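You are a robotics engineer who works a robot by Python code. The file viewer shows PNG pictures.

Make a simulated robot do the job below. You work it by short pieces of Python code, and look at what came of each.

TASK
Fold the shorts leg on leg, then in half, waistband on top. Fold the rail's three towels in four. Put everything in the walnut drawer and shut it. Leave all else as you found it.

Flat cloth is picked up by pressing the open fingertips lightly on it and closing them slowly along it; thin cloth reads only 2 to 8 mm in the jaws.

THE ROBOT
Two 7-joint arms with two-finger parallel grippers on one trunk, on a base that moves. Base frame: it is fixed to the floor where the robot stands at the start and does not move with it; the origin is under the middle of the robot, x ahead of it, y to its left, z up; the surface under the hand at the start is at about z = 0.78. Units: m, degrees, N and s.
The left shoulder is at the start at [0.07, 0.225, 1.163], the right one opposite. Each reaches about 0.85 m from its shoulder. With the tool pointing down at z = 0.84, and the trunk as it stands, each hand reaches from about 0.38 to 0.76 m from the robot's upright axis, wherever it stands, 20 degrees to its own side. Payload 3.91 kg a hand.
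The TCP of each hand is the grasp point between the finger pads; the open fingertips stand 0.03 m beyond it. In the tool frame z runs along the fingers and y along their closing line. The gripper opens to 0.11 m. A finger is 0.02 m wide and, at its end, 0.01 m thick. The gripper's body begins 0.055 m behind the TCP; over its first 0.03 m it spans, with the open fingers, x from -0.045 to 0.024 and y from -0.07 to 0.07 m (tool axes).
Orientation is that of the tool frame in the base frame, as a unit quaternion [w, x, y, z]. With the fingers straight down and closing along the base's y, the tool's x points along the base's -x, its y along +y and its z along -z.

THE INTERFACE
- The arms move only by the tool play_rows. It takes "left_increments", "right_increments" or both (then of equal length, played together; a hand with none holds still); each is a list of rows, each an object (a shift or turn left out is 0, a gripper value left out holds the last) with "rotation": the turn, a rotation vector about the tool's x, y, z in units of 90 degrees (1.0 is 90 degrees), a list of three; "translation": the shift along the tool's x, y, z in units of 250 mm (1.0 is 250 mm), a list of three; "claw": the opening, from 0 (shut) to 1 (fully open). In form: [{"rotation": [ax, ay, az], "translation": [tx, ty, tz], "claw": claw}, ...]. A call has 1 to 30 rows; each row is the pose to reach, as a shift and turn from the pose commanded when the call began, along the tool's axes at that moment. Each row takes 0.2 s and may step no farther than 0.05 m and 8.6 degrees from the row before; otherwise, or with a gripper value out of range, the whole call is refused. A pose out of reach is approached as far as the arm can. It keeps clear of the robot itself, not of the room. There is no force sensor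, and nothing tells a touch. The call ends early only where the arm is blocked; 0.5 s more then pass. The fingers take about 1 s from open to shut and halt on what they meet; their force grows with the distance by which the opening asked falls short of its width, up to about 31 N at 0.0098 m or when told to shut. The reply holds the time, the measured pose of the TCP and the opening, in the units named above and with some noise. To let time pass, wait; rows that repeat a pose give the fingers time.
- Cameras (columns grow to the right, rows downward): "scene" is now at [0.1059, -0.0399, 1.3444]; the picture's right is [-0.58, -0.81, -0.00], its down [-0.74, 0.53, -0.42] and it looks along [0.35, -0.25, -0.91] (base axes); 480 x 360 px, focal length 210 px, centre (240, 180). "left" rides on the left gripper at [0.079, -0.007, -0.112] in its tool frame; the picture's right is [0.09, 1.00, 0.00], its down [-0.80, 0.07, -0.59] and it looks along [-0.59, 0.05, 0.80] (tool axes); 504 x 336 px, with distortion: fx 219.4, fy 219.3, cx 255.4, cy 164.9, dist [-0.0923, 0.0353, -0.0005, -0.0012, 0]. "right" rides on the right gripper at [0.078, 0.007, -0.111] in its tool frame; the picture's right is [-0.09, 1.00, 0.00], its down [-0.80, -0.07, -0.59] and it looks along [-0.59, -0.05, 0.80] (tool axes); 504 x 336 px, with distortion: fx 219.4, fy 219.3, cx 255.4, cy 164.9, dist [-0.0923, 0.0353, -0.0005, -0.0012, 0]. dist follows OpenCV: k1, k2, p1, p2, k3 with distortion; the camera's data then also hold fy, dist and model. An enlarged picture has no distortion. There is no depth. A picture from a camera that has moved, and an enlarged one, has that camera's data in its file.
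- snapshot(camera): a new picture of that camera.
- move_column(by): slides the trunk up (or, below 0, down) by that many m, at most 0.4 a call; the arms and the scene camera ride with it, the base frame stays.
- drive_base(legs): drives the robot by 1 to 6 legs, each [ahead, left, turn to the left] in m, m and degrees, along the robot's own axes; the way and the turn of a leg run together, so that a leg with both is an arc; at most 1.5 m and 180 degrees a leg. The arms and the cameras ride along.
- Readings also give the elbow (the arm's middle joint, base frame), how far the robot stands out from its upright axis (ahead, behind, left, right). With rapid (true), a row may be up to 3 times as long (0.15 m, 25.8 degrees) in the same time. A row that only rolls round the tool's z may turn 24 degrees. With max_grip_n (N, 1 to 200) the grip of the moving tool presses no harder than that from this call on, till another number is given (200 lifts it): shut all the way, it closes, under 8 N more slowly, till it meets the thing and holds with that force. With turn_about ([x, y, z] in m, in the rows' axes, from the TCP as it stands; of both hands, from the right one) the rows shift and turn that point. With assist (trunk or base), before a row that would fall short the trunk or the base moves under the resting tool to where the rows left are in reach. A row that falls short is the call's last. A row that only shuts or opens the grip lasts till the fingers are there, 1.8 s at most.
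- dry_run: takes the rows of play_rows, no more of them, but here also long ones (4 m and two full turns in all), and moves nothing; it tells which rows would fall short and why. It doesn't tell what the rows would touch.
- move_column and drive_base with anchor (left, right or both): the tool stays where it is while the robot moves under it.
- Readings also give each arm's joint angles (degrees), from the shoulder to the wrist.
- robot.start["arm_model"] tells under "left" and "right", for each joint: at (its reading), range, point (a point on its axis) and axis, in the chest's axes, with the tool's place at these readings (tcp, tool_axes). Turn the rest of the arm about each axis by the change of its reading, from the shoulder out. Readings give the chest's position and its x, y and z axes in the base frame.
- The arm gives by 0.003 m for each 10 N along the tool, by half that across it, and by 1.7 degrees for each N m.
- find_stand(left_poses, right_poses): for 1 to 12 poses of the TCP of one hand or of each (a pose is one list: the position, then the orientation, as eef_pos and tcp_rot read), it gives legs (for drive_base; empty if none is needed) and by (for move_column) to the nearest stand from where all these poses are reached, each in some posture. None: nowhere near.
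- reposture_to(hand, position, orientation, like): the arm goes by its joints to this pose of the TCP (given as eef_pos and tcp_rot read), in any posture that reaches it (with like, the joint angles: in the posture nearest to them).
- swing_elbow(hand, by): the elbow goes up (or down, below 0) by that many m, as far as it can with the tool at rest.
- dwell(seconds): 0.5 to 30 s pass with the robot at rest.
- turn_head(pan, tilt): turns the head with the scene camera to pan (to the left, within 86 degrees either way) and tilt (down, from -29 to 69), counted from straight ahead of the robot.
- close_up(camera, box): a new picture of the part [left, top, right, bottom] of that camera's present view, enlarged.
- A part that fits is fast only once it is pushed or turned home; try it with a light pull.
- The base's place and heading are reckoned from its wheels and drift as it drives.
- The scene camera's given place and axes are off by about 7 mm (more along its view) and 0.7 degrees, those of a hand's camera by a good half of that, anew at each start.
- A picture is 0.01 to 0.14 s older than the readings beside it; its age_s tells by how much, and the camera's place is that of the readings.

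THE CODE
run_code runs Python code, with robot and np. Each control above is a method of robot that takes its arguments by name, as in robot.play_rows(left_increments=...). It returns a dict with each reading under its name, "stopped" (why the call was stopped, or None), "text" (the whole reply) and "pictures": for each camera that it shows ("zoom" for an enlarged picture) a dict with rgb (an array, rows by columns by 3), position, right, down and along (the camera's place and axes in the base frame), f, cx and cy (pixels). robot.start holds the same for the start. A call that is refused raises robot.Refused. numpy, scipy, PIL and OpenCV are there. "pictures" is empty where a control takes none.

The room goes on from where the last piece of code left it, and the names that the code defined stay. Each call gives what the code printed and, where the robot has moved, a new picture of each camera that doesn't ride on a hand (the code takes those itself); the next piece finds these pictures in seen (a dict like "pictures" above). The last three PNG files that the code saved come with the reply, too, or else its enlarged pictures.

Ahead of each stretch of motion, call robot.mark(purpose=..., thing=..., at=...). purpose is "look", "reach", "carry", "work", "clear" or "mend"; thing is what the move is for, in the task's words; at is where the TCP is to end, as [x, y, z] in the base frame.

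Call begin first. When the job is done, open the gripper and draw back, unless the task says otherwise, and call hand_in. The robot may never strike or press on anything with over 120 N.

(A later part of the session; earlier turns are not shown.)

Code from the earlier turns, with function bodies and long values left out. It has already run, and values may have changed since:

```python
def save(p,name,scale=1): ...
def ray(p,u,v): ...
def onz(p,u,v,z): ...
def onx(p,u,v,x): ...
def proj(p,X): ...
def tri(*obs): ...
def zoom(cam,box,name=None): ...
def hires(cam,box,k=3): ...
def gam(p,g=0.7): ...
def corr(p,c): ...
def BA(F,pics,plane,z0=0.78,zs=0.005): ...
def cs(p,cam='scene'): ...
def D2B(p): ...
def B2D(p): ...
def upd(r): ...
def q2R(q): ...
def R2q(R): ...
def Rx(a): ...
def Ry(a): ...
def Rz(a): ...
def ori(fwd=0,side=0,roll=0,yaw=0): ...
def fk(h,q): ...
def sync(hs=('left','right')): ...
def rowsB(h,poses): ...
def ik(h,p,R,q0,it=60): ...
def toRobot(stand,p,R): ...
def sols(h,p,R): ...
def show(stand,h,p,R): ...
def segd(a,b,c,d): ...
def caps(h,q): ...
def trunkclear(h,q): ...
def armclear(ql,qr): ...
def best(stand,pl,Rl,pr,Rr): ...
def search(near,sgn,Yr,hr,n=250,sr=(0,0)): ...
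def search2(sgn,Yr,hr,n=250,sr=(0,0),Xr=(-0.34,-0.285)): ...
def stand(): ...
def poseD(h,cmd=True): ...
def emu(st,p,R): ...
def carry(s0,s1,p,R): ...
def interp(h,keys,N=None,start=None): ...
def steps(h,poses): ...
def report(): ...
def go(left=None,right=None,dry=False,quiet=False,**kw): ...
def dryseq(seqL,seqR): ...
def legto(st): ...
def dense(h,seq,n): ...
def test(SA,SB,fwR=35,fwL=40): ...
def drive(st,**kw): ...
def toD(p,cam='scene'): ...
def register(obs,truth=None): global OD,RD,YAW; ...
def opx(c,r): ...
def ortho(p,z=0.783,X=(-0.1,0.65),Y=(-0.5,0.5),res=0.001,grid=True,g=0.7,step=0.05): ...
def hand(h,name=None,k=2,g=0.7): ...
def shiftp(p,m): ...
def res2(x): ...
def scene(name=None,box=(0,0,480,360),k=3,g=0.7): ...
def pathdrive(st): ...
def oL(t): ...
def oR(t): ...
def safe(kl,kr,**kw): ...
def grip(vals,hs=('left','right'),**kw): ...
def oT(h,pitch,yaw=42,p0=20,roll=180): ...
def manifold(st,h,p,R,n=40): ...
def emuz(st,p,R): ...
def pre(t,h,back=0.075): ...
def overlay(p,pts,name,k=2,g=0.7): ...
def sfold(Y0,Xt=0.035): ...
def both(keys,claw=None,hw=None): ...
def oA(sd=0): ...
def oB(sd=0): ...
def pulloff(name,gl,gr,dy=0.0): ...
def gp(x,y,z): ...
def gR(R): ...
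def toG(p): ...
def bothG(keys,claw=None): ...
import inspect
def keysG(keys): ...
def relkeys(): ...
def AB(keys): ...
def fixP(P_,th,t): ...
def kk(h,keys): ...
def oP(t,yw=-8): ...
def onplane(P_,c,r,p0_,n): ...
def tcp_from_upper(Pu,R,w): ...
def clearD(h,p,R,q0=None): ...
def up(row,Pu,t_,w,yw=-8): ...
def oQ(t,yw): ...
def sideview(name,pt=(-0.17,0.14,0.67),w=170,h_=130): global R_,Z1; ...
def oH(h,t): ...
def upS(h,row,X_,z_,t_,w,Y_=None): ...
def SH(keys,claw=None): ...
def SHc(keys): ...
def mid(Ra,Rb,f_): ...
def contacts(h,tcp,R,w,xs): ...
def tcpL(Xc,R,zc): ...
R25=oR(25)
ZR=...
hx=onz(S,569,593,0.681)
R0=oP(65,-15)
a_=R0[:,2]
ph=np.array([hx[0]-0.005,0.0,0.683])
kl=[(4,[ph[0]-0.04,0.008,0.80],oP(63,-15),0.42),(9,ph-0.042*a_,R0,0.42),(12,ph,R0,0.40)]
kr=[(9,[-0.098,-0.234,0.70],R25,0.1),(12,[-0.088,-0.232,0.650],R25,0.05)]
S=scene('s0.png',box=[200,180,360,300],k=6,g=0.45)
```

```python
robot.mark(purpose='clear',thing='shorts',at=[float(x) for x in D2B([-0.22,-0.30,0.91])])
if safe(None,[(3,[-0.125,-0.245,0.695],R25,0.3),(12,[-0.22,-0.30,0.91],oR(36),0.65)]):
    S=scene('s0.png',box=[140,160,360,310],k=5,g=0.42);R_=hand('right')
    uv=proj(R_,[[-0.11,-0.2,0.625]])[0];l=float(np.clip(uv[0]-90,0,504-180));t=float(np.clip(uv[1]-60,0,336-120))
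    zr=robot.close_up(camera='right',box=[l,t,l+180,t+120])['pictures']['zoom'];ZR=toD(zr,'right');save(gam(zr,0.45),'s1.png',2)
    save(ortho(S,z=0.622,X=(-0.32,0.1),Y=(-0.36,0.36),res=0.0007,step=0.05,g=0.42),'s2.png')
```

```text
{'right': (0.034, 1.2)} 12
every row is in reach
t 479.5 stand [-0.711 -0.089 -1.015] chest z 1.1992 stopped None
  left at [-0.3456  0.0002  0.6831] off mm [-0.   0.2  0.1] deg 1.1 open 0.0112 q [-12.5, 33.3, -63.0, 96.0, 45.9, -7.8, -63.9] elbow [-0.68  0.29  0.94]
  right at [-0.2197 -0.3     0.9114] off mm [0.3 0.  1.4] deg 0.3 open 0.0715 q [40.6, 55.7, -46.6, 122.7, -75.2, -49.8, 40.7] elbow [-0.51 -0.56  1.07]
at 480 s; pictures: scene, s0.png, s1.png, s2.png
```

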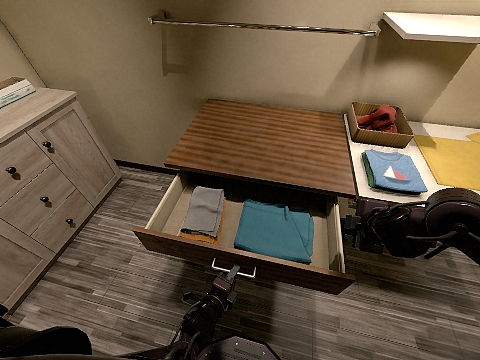

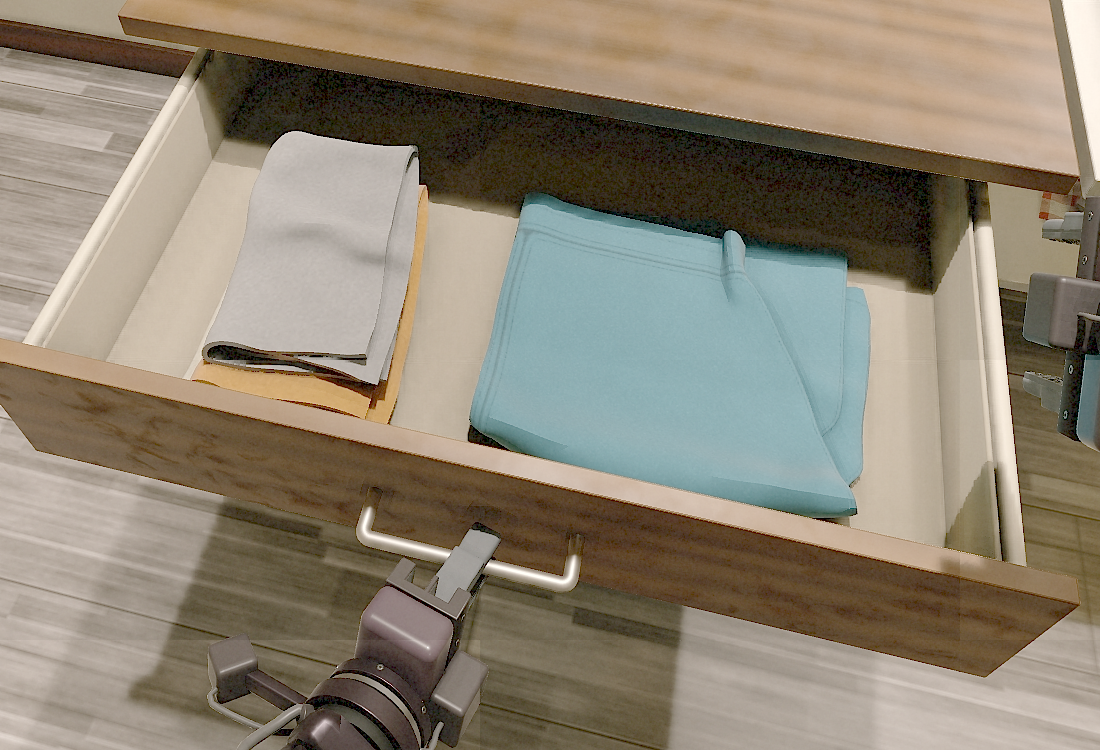

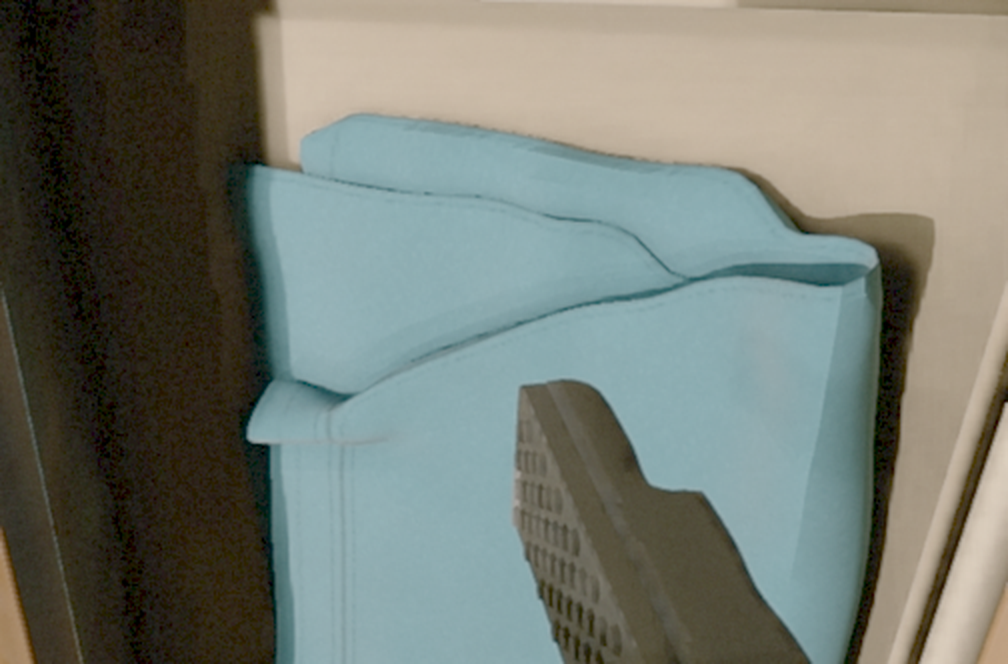

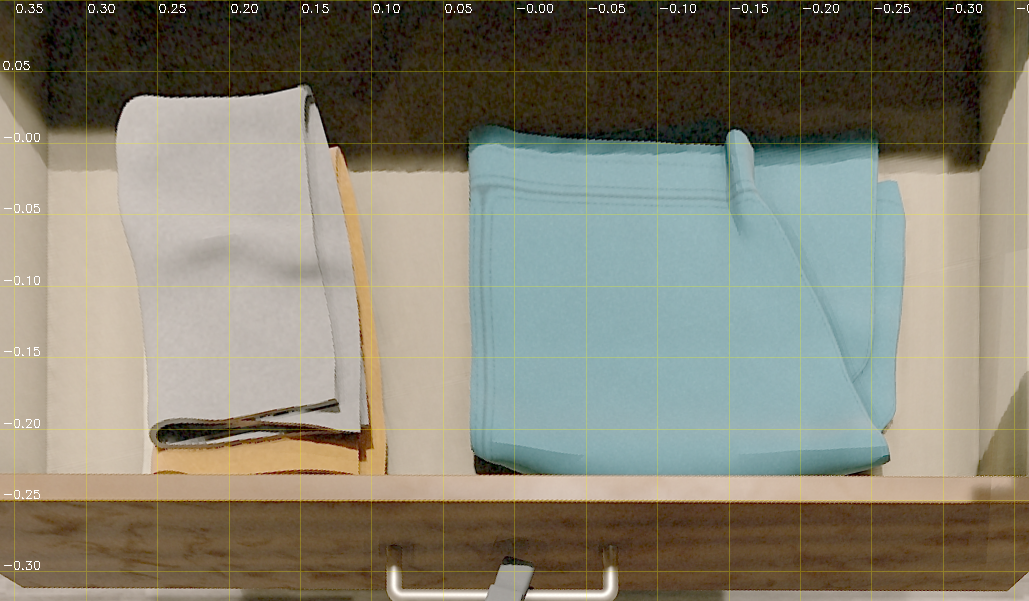

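```python
print('hems',np.round(onz(ZR,232/2,163/2,0.62),3),np.round(onz(ZR,302/2,138/2,0.621),3),'handle',np.round(onz(S,572,585,0.681),4))
robot.mark(purpose='work',thing='walnut drawer (push shut)',at=[float(x) for x in D2B([-0.022,0,0.683])])
kl=[(3,[-0.32,0,0.6825],oP(66,-15),None),(17,[-0.06,0,0.682],oP(70,-15),None),(22,[-0.024,0,0.682],oP(70,-15),None)]
if safe(kl,None):
    S=scene('s0.png',box=[140,130,380,260],k=4,g=0.45);L_=hand('left','s1.png',g=0.5);R_=hand('right','s2.png',g=0.45)
```

```text
hems [ 0.008 -0.252  0.62 ] [-0.028 -0.265  0.621] handle [-0.3355 -0.0695  0.681 ]
{'left': (0.023, 0.3)} 22
every row is in reach
t 484.2 stand [-0.711 -0.089 -1.015] chest z 1.1998 stopped None
  left at [-0.0247 -0.0014  0.6827] off mm [-0.7 -1.4  0.7] deg 1.1 open 0.011 q [28.5, 8.9, -52.2, 41.1, 17.7, 2.8, -49.4] elbow [-0.48  0.16  0.94]
  right at [-0.2193 -0.3003  0.9112] off mm [ 0.7 -0.3  1.2] deg 0.3 open 0.0715 q [40.5, 55.8, -46.6, 123.0, -75.1, -49.9, 40.8] elbow [-0.52 -0.56  1.07]
at 484 s; pictures: scene, s0.png, s1.png, s2.png
```

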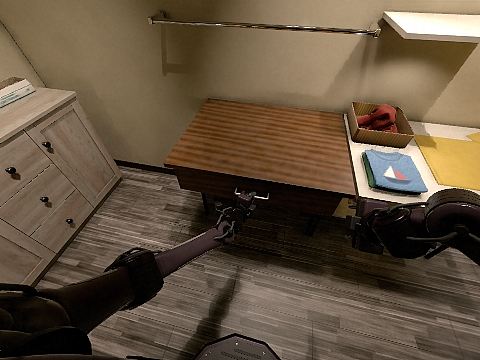

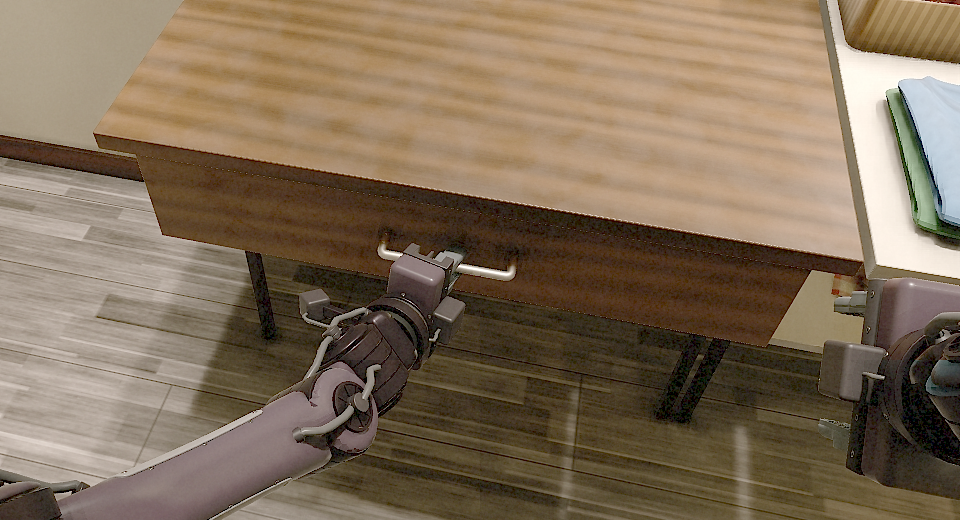

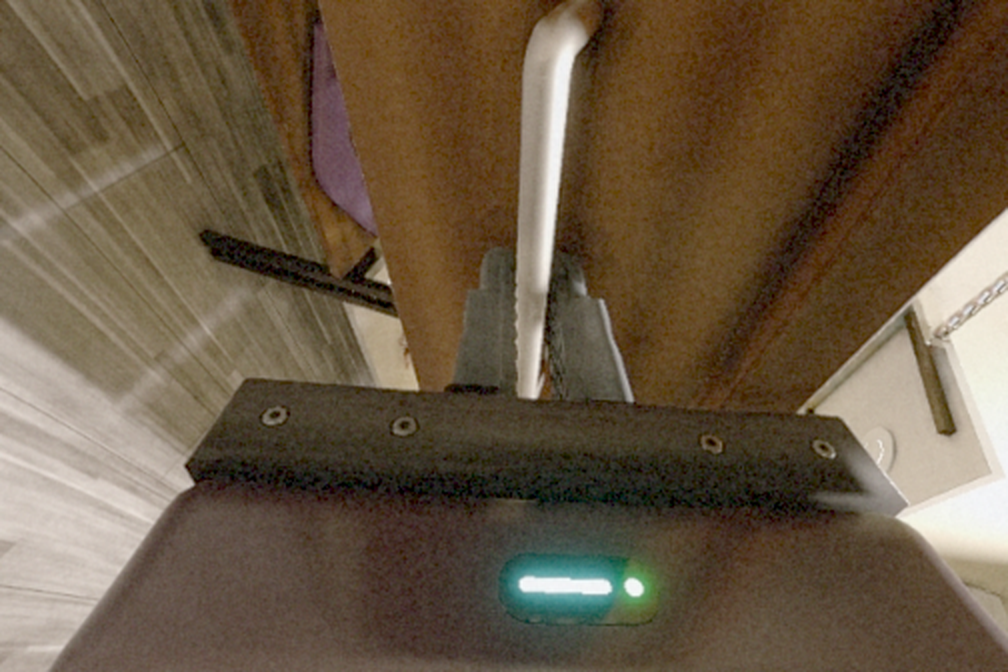

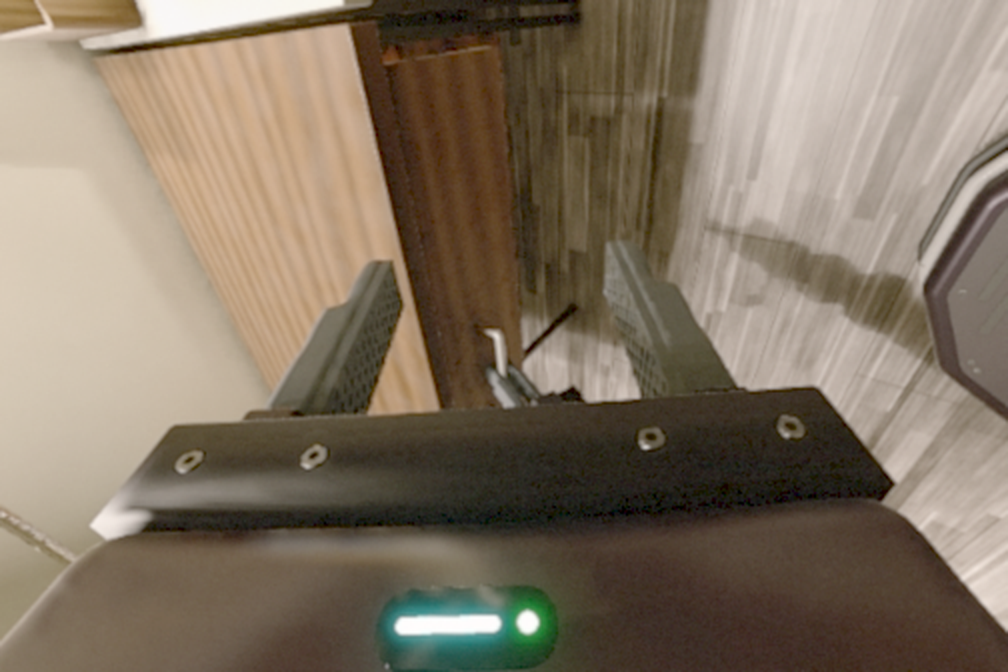

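```python
report()
print(poseD('left'))
S=scene('s_chk',[140,130,380,260],4)
print(onz(S,512,276,0.681), onz(S,383,254,0.681))
import inspect
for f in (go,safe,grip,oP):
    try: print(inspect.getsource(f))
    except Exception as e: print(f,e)
```

```text
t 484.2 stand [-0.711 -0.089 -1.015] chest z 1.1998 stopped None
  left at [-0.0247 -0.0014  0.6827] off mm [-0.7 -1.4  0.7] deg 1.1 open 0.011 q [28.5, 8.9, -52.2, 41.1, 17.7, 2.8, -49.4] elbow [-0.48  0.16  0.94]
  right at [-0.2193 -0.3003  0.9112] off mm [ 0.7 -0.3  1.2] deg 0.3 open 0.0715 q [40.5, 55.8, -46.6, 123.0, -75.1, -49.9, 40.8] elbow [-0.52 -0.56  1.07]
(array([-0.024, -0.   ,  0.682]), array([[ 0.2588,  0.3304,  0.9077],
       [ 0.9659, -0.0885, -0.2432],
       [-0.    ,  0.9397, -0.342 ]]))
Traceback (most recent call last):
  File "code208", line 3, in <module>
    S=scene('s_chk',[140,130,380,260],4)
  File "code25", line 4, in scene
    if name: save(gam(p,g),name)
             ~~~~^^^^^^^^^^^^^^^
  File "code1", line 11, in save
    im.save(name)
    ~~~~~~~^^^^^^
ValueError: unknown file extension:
at 484 s; pictures: 1331_zoom.png, 1332_zoom.png, 1333_zoom.png
```

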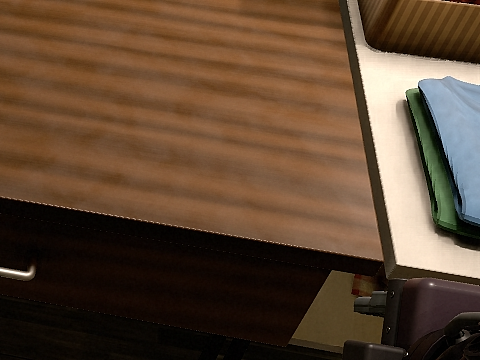

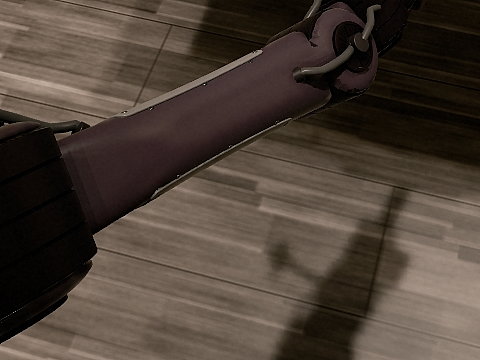

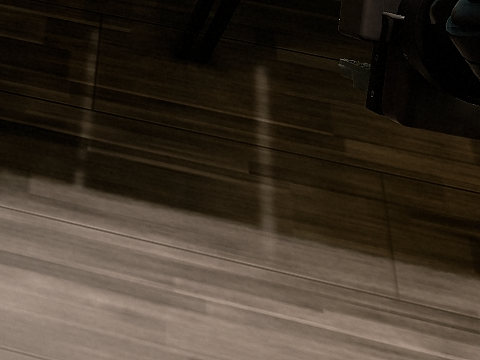

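```python
S=scene('s_chk.png',[140,130,380,260],4)
print(onz(S,512,276,0.681), onz(S,383,254,0.681))
print(safe([(3,[-0.017,0,0.682],oP(70,-15),None)],None))
```

```text
[-0.0148 -0.0708  0.681 ] [-0.0162  0.0683  0.681 ]
{'left': (0.003, 0.0)} 3
every row is in reach
t 485.2 stand [-0.711 -0.089 -1.015] chest z 1.1999 stopped None
  left at [-0.0247 -0.0013  0.6828] off mm [-7.7 -1.3  0.8] deg 1.1 open 0.011 q [29.1, 8.3, -52.2, 39.5, 17.2, 3.2, -49.3] elbow [-0.47  0.16  0.94]
  right at [-0.2206 -0.2999  0.9117] off mm [-0.6  0.1  1.7] deg 0.3 open 0.0715 q [40.5, 55.6, -46.7, 122.6, -74.9, -49.9, 40.4] elbow [-0.52 -0.56  1.07]
True
at 485 s; pictures: scene, s_chk.png
```

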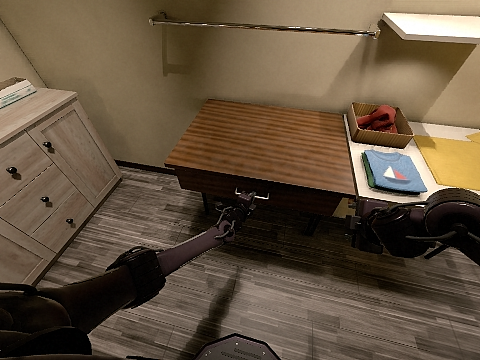

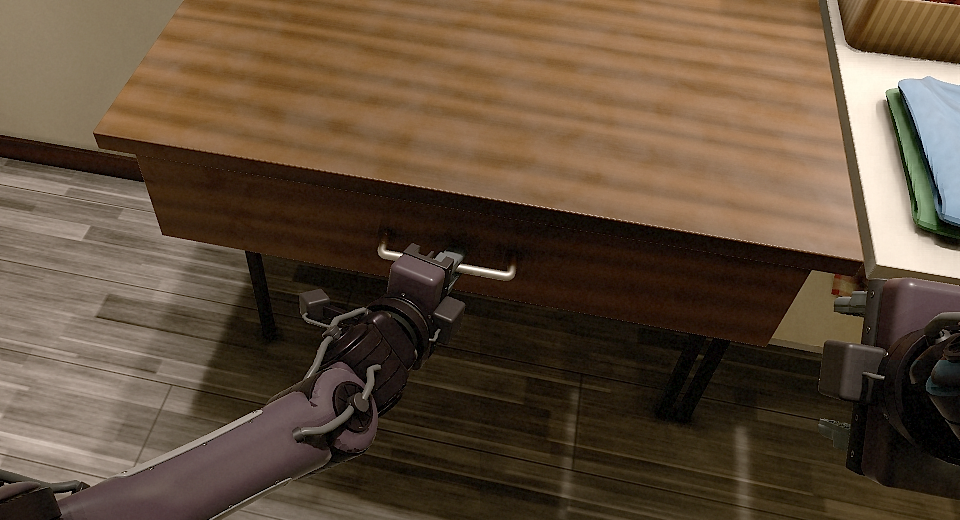

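```python
robot.mark(purpose='clear',thing='walnut drawer handle',at=[float(x) for x in D2B(np.array([-0.18,0.03,0.76]))])
R=oP(70,-15)
p0=np.array([-0.0245,0,0.682])
z=R[:,2]
k=[(2,p0,R,0.42),(5,p0,R,0.42),(8,p0-0.05*z,R,0.42),(13,[-0.18,0.03,0.76],R,0.9)]
print(safe(k,None))
S=scene('s_end.png',[140,130,380,260],4)
```

```text
{'left': (0.031, 0.0)} 13
every row is in reach
t 488.7 stand [-0.711 -0.089 -1.015] chest z 1.1993 stopped None
  left at [-0.1799  0.0293  0.7621] off mm [ 0.1 -0.7  2.1] deg 0.2 open 0.0995 q [4.6, 36.8, -54.3, 96.3, 29.4, -16.8, -55.7] elbow [-0.6   0.3   0.95]
  right at [-0.2193 -0.3002  0.9112] off mm [ 0.7 -0.2  1.2] deg 0.3 open 0.0715 q [40.6, 55.6, -46.6, 122.7, -75.2, -49.8, 40.7] elbow [-0.51 -0.56  1.07]
True
at 489 s; pictures: scene, s_end.png
```

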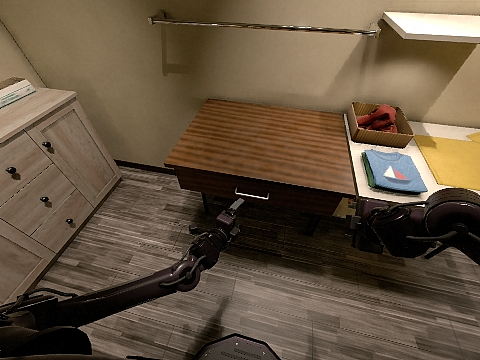

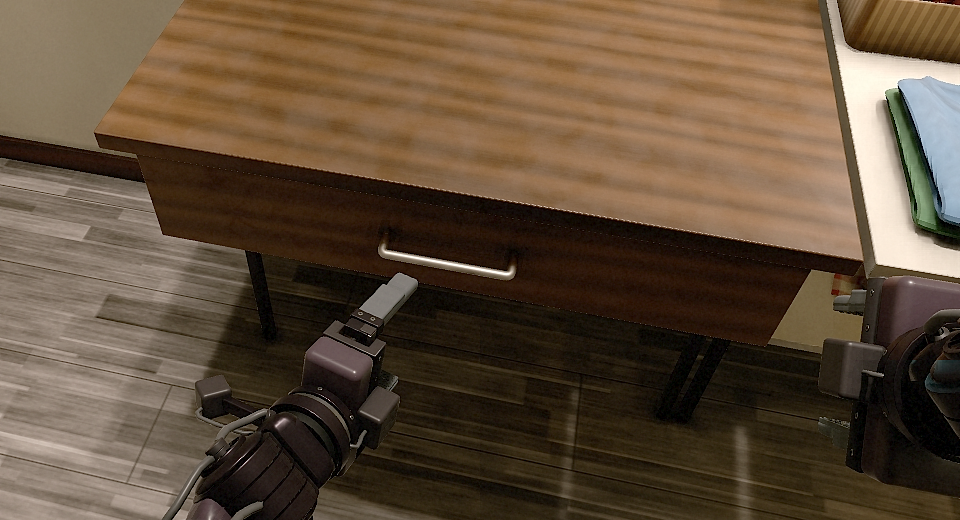

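```python
print(onz(S,512,276,0.681), onz(S,383,254,0.681))
H=hand('left','h_end.png')
```

```text
[-0.0152 -0.0707  0.681 ] [-0.0167  0.0685  0.681 ]
at 489 s; pictures: h_end.png
```

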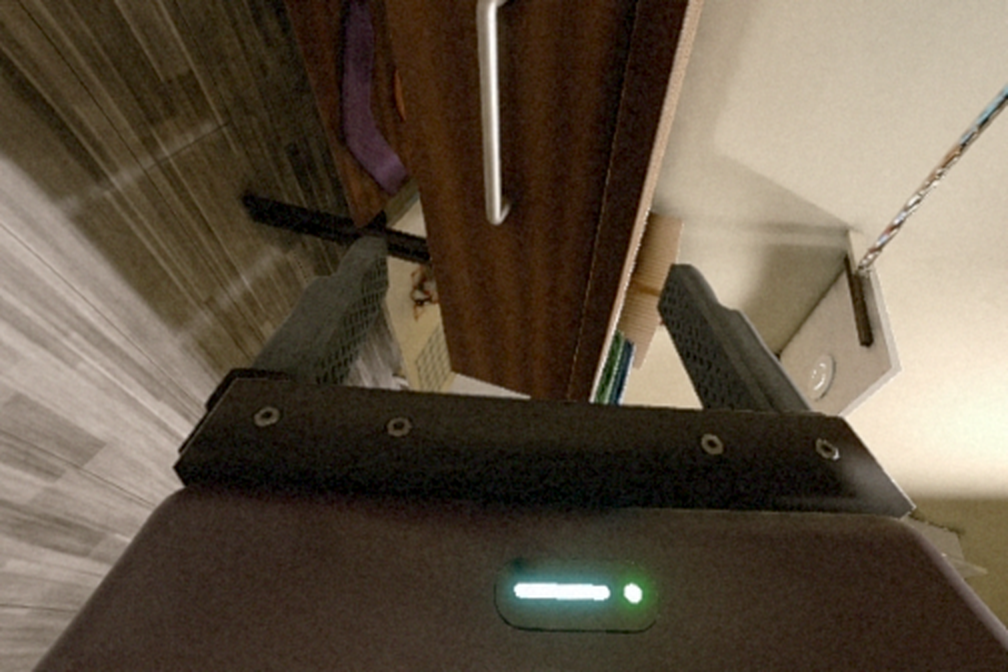

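```python
r=robot.close_up(camera='left',box=[130,0,250,120])
Z=r['pictures']['zoom']
save(gam(Z,0.6),'z_under.png')
print({k:(np.round(v,3) if k!='rgb' else v.shape) for k,v in Z.items() if k in('rgb','position','along','f')})
import os,glob
fs=sorted(glob.glob('*.png'),key=os.path.getmtime)
print(len(fs)); print([f for f in fs if not f[0].isdigit()])
```

```text
{'position': array([ 0.09 , -0.07 ,  0.794]), 'along': array([ 0.504, -0.834, -0.227]), 'f': np.float64(562.9), 'rgb': (332, 504, 3)}
29
['z1.png', 'z2.png', 'z3.png', 'h1.png', 'hl.png', 'hr.png', 'h2.png', 'o2.png', 'o3.png', 'h4.png', 'zl.png', 'zr.png', 'c.png', 'a.png', 'b.png', 'o1.png', 'l0.png', 'r0.png', 'o.png', 'l.png', 'r.png', 's.png', 's0.png', 's1.png', 's2.png', 's_chk.png', 's_end.png', 'h_end.png', 'z_under.png']
at 489 s; pictures: z_under.png
```

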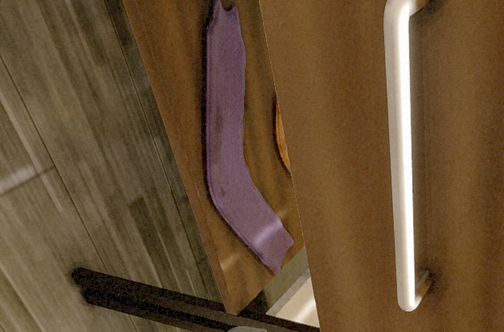

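```python
from PIL import Image
print(robot.start['pictures'].keys())
ims=[Image.fromarray(np.asarray(p['rgb']).astype('uint8')) for p in robot.start['pictures'].values()]
W=sum(i.width for i in ims);Hh=max(i.height for i in ims)
M=Image.new('RGB',(W,Hh));x=0
for i in ims: M.paste(i,(x,0));x+=i.width
M.save('start_all.png')
old=['z1.png','z2.png','z3.png','h1.png','hl.png','hr.png','h2.png','o2.png','o3.png','h4.png','zl.png','zr.png']
M=Image.new('RGB',(4*480,3*340))
for n,f in enumerate(old):
    i=Image.open(f).convert('RGB'); i.thumbnail((480,340)); M.paste(i,((n%4)*480,(n//4)*340))
M.save('old_all.png')
old=['c.png','a.png','b.png','o1.png','l0.png','r0.png','o.png','l.png','r.png','s.png','s0.png','s1.png']
M=Image.new('RGB',(4*480,3*340))
for n,f in enumerate(old):
    i=Image.open(f).convert('RGB'); i.thumbnail((480,340)); M.paste(i,((n%4)*480,(n//4)*340))
M.save('old_all2.png')
```

```text
dict_keys(['scene', 'right', 'left'])
at 489 s; pictures: start_all.png, old_all.png, old_all2.png
```

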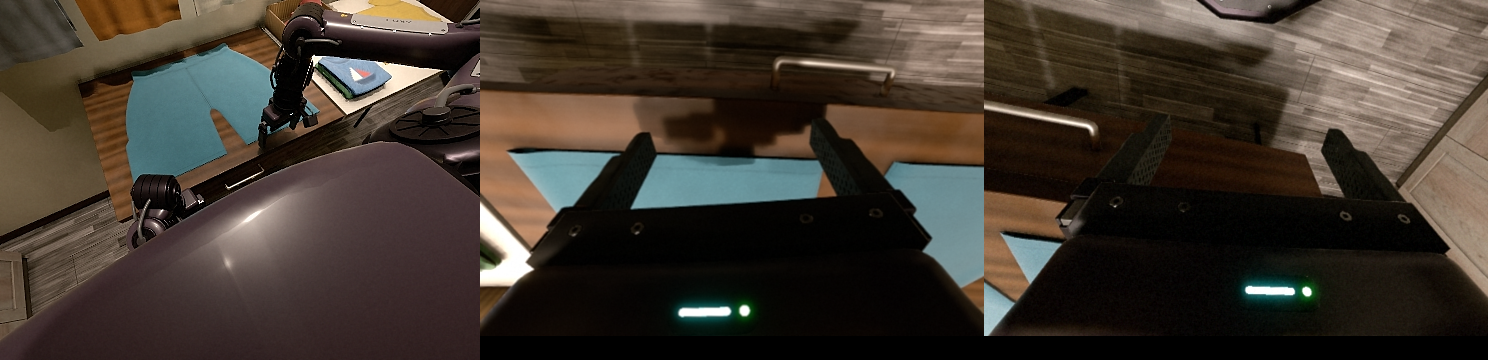

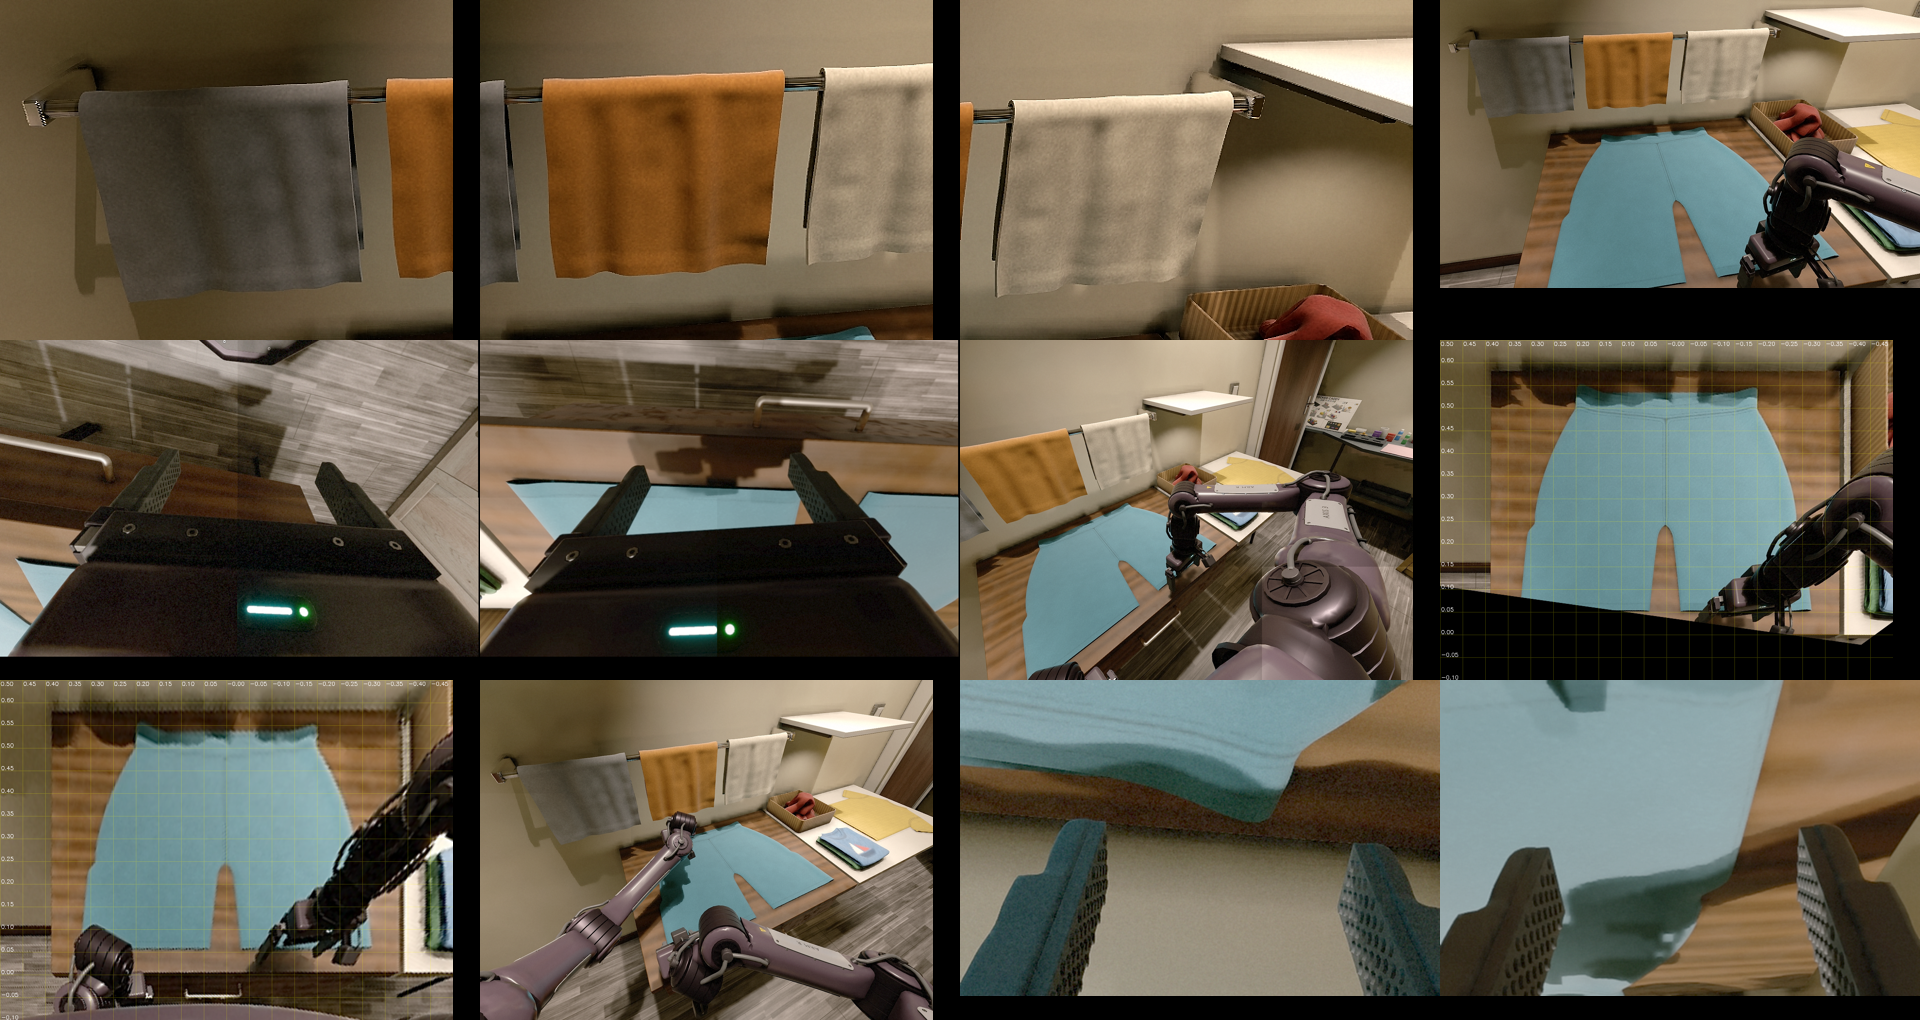

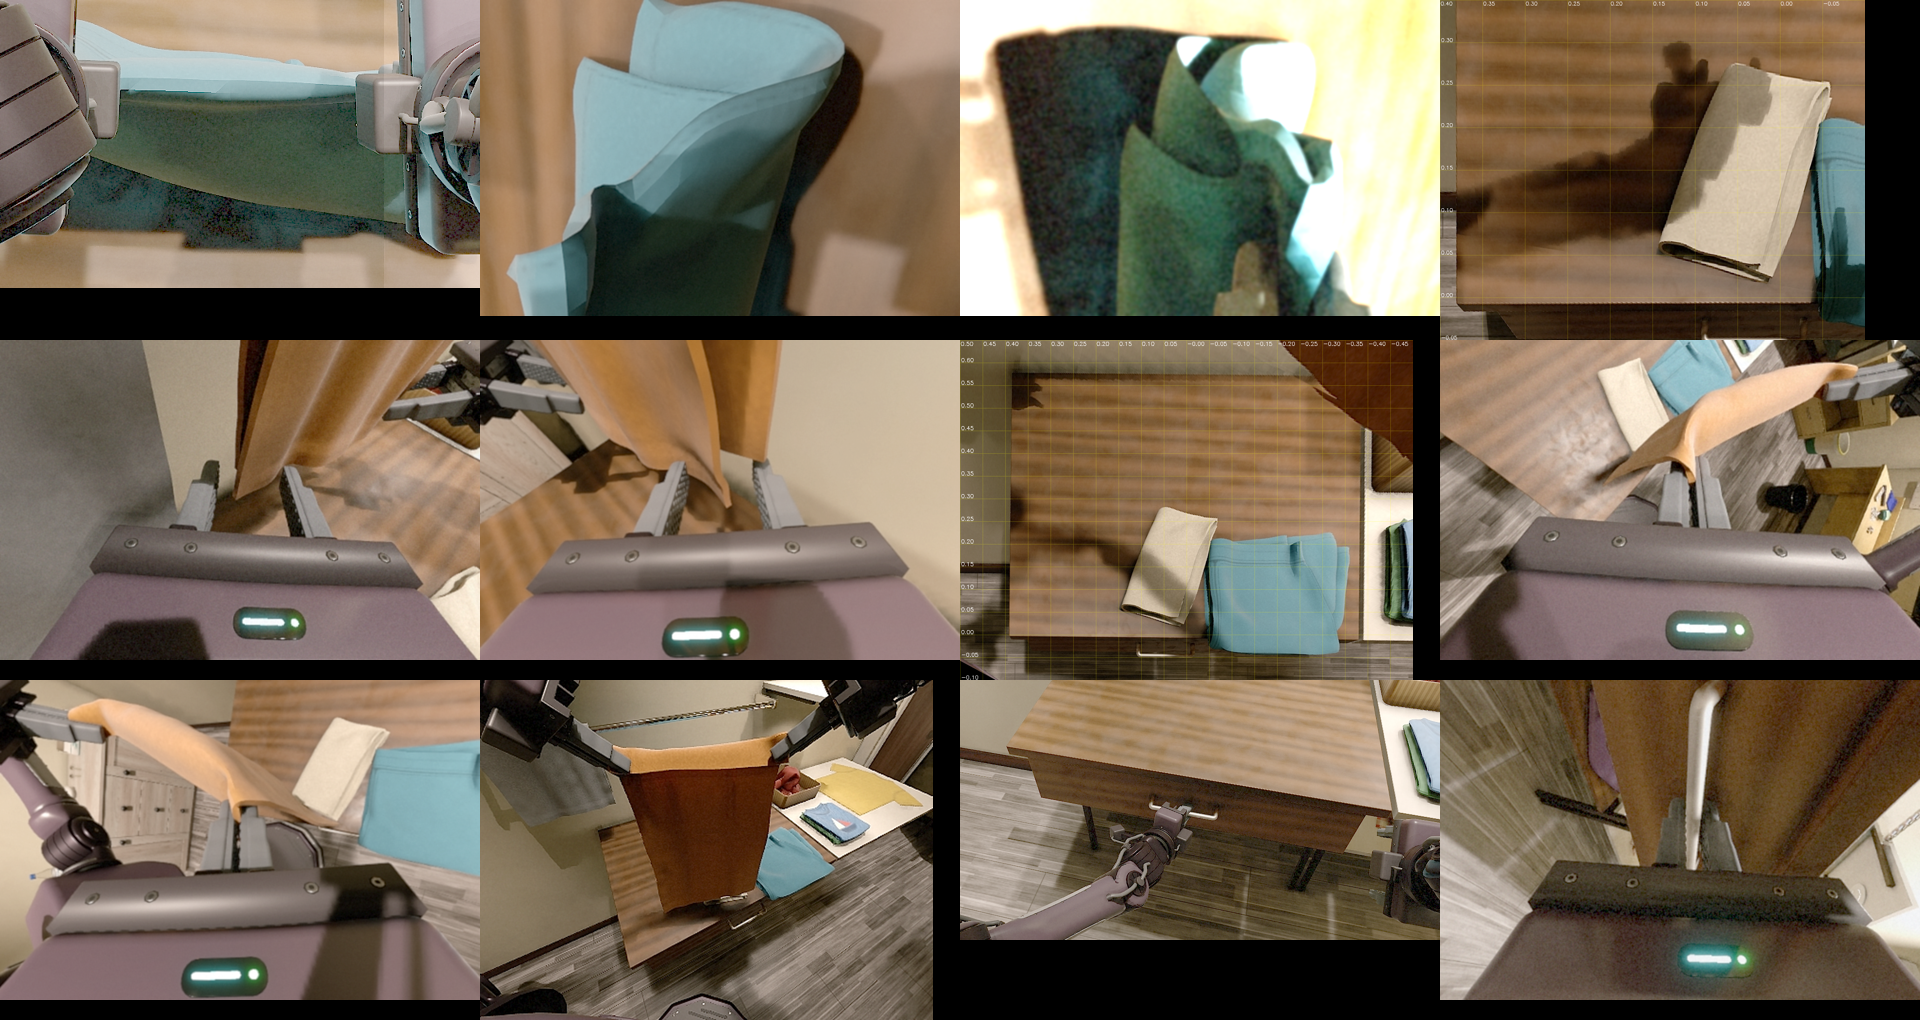

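```python
r=robot.close_up(camera='left',box=[165,10,225,80])
Z=r['pictures']['zoom']
im=Image.fromarray(np.clip((Z['rgb']/255.)**0.6*255,0,255).astype('uint8')); im=im.resize((im.width*2,im.height*2),Image.LANCZOS); im.save('z_or.png')
H2=hand('right','h_r_end.png')
```

```text
at 489 s; pictures: z_or.png, h_r_end.png
```

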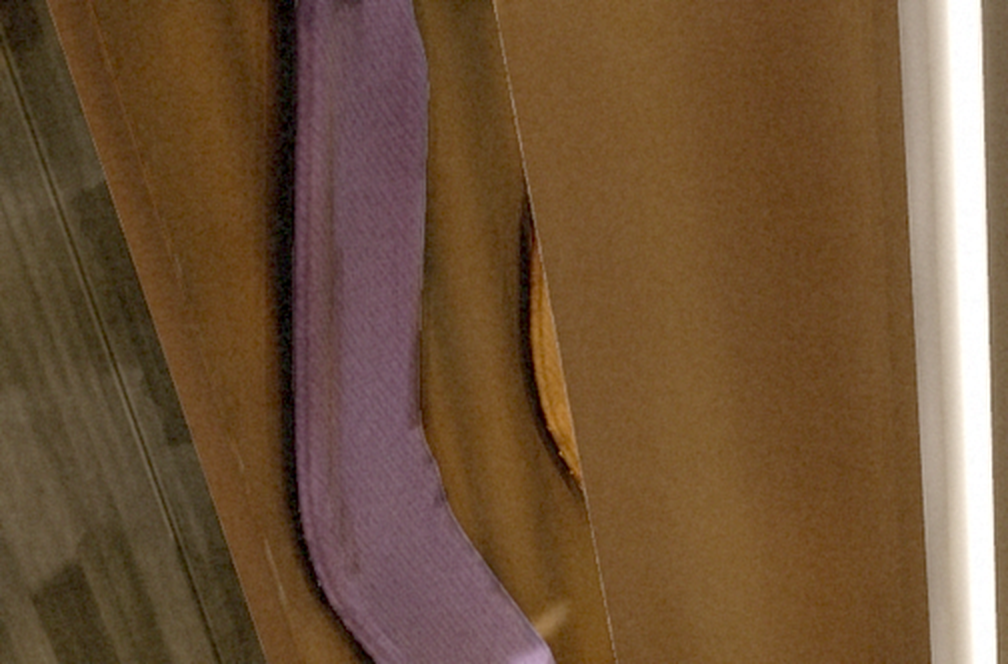

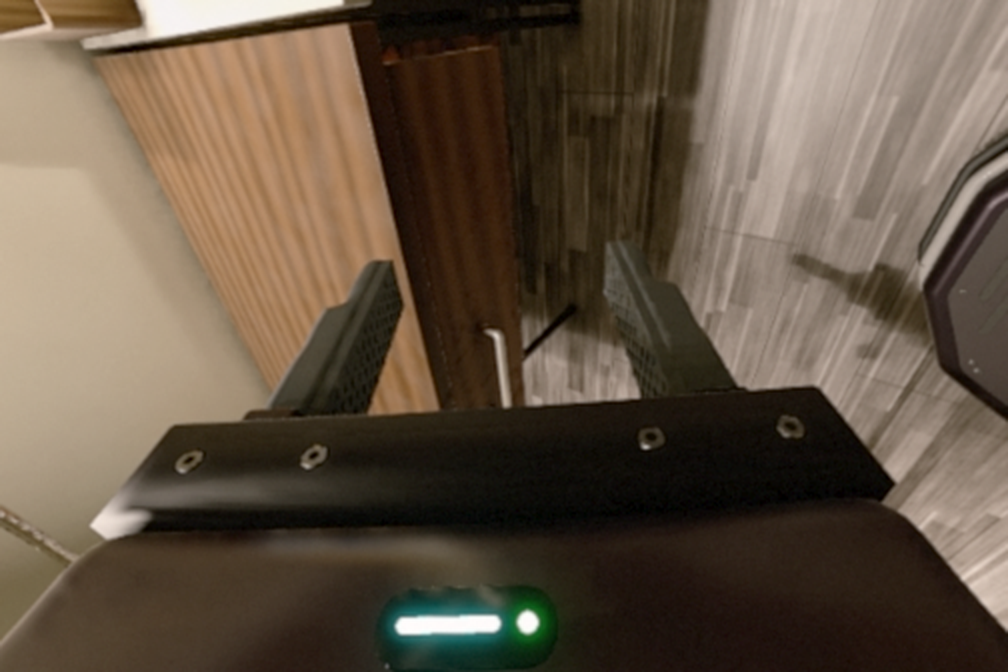

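Request:
hand_in()

```text
Handed in.
```

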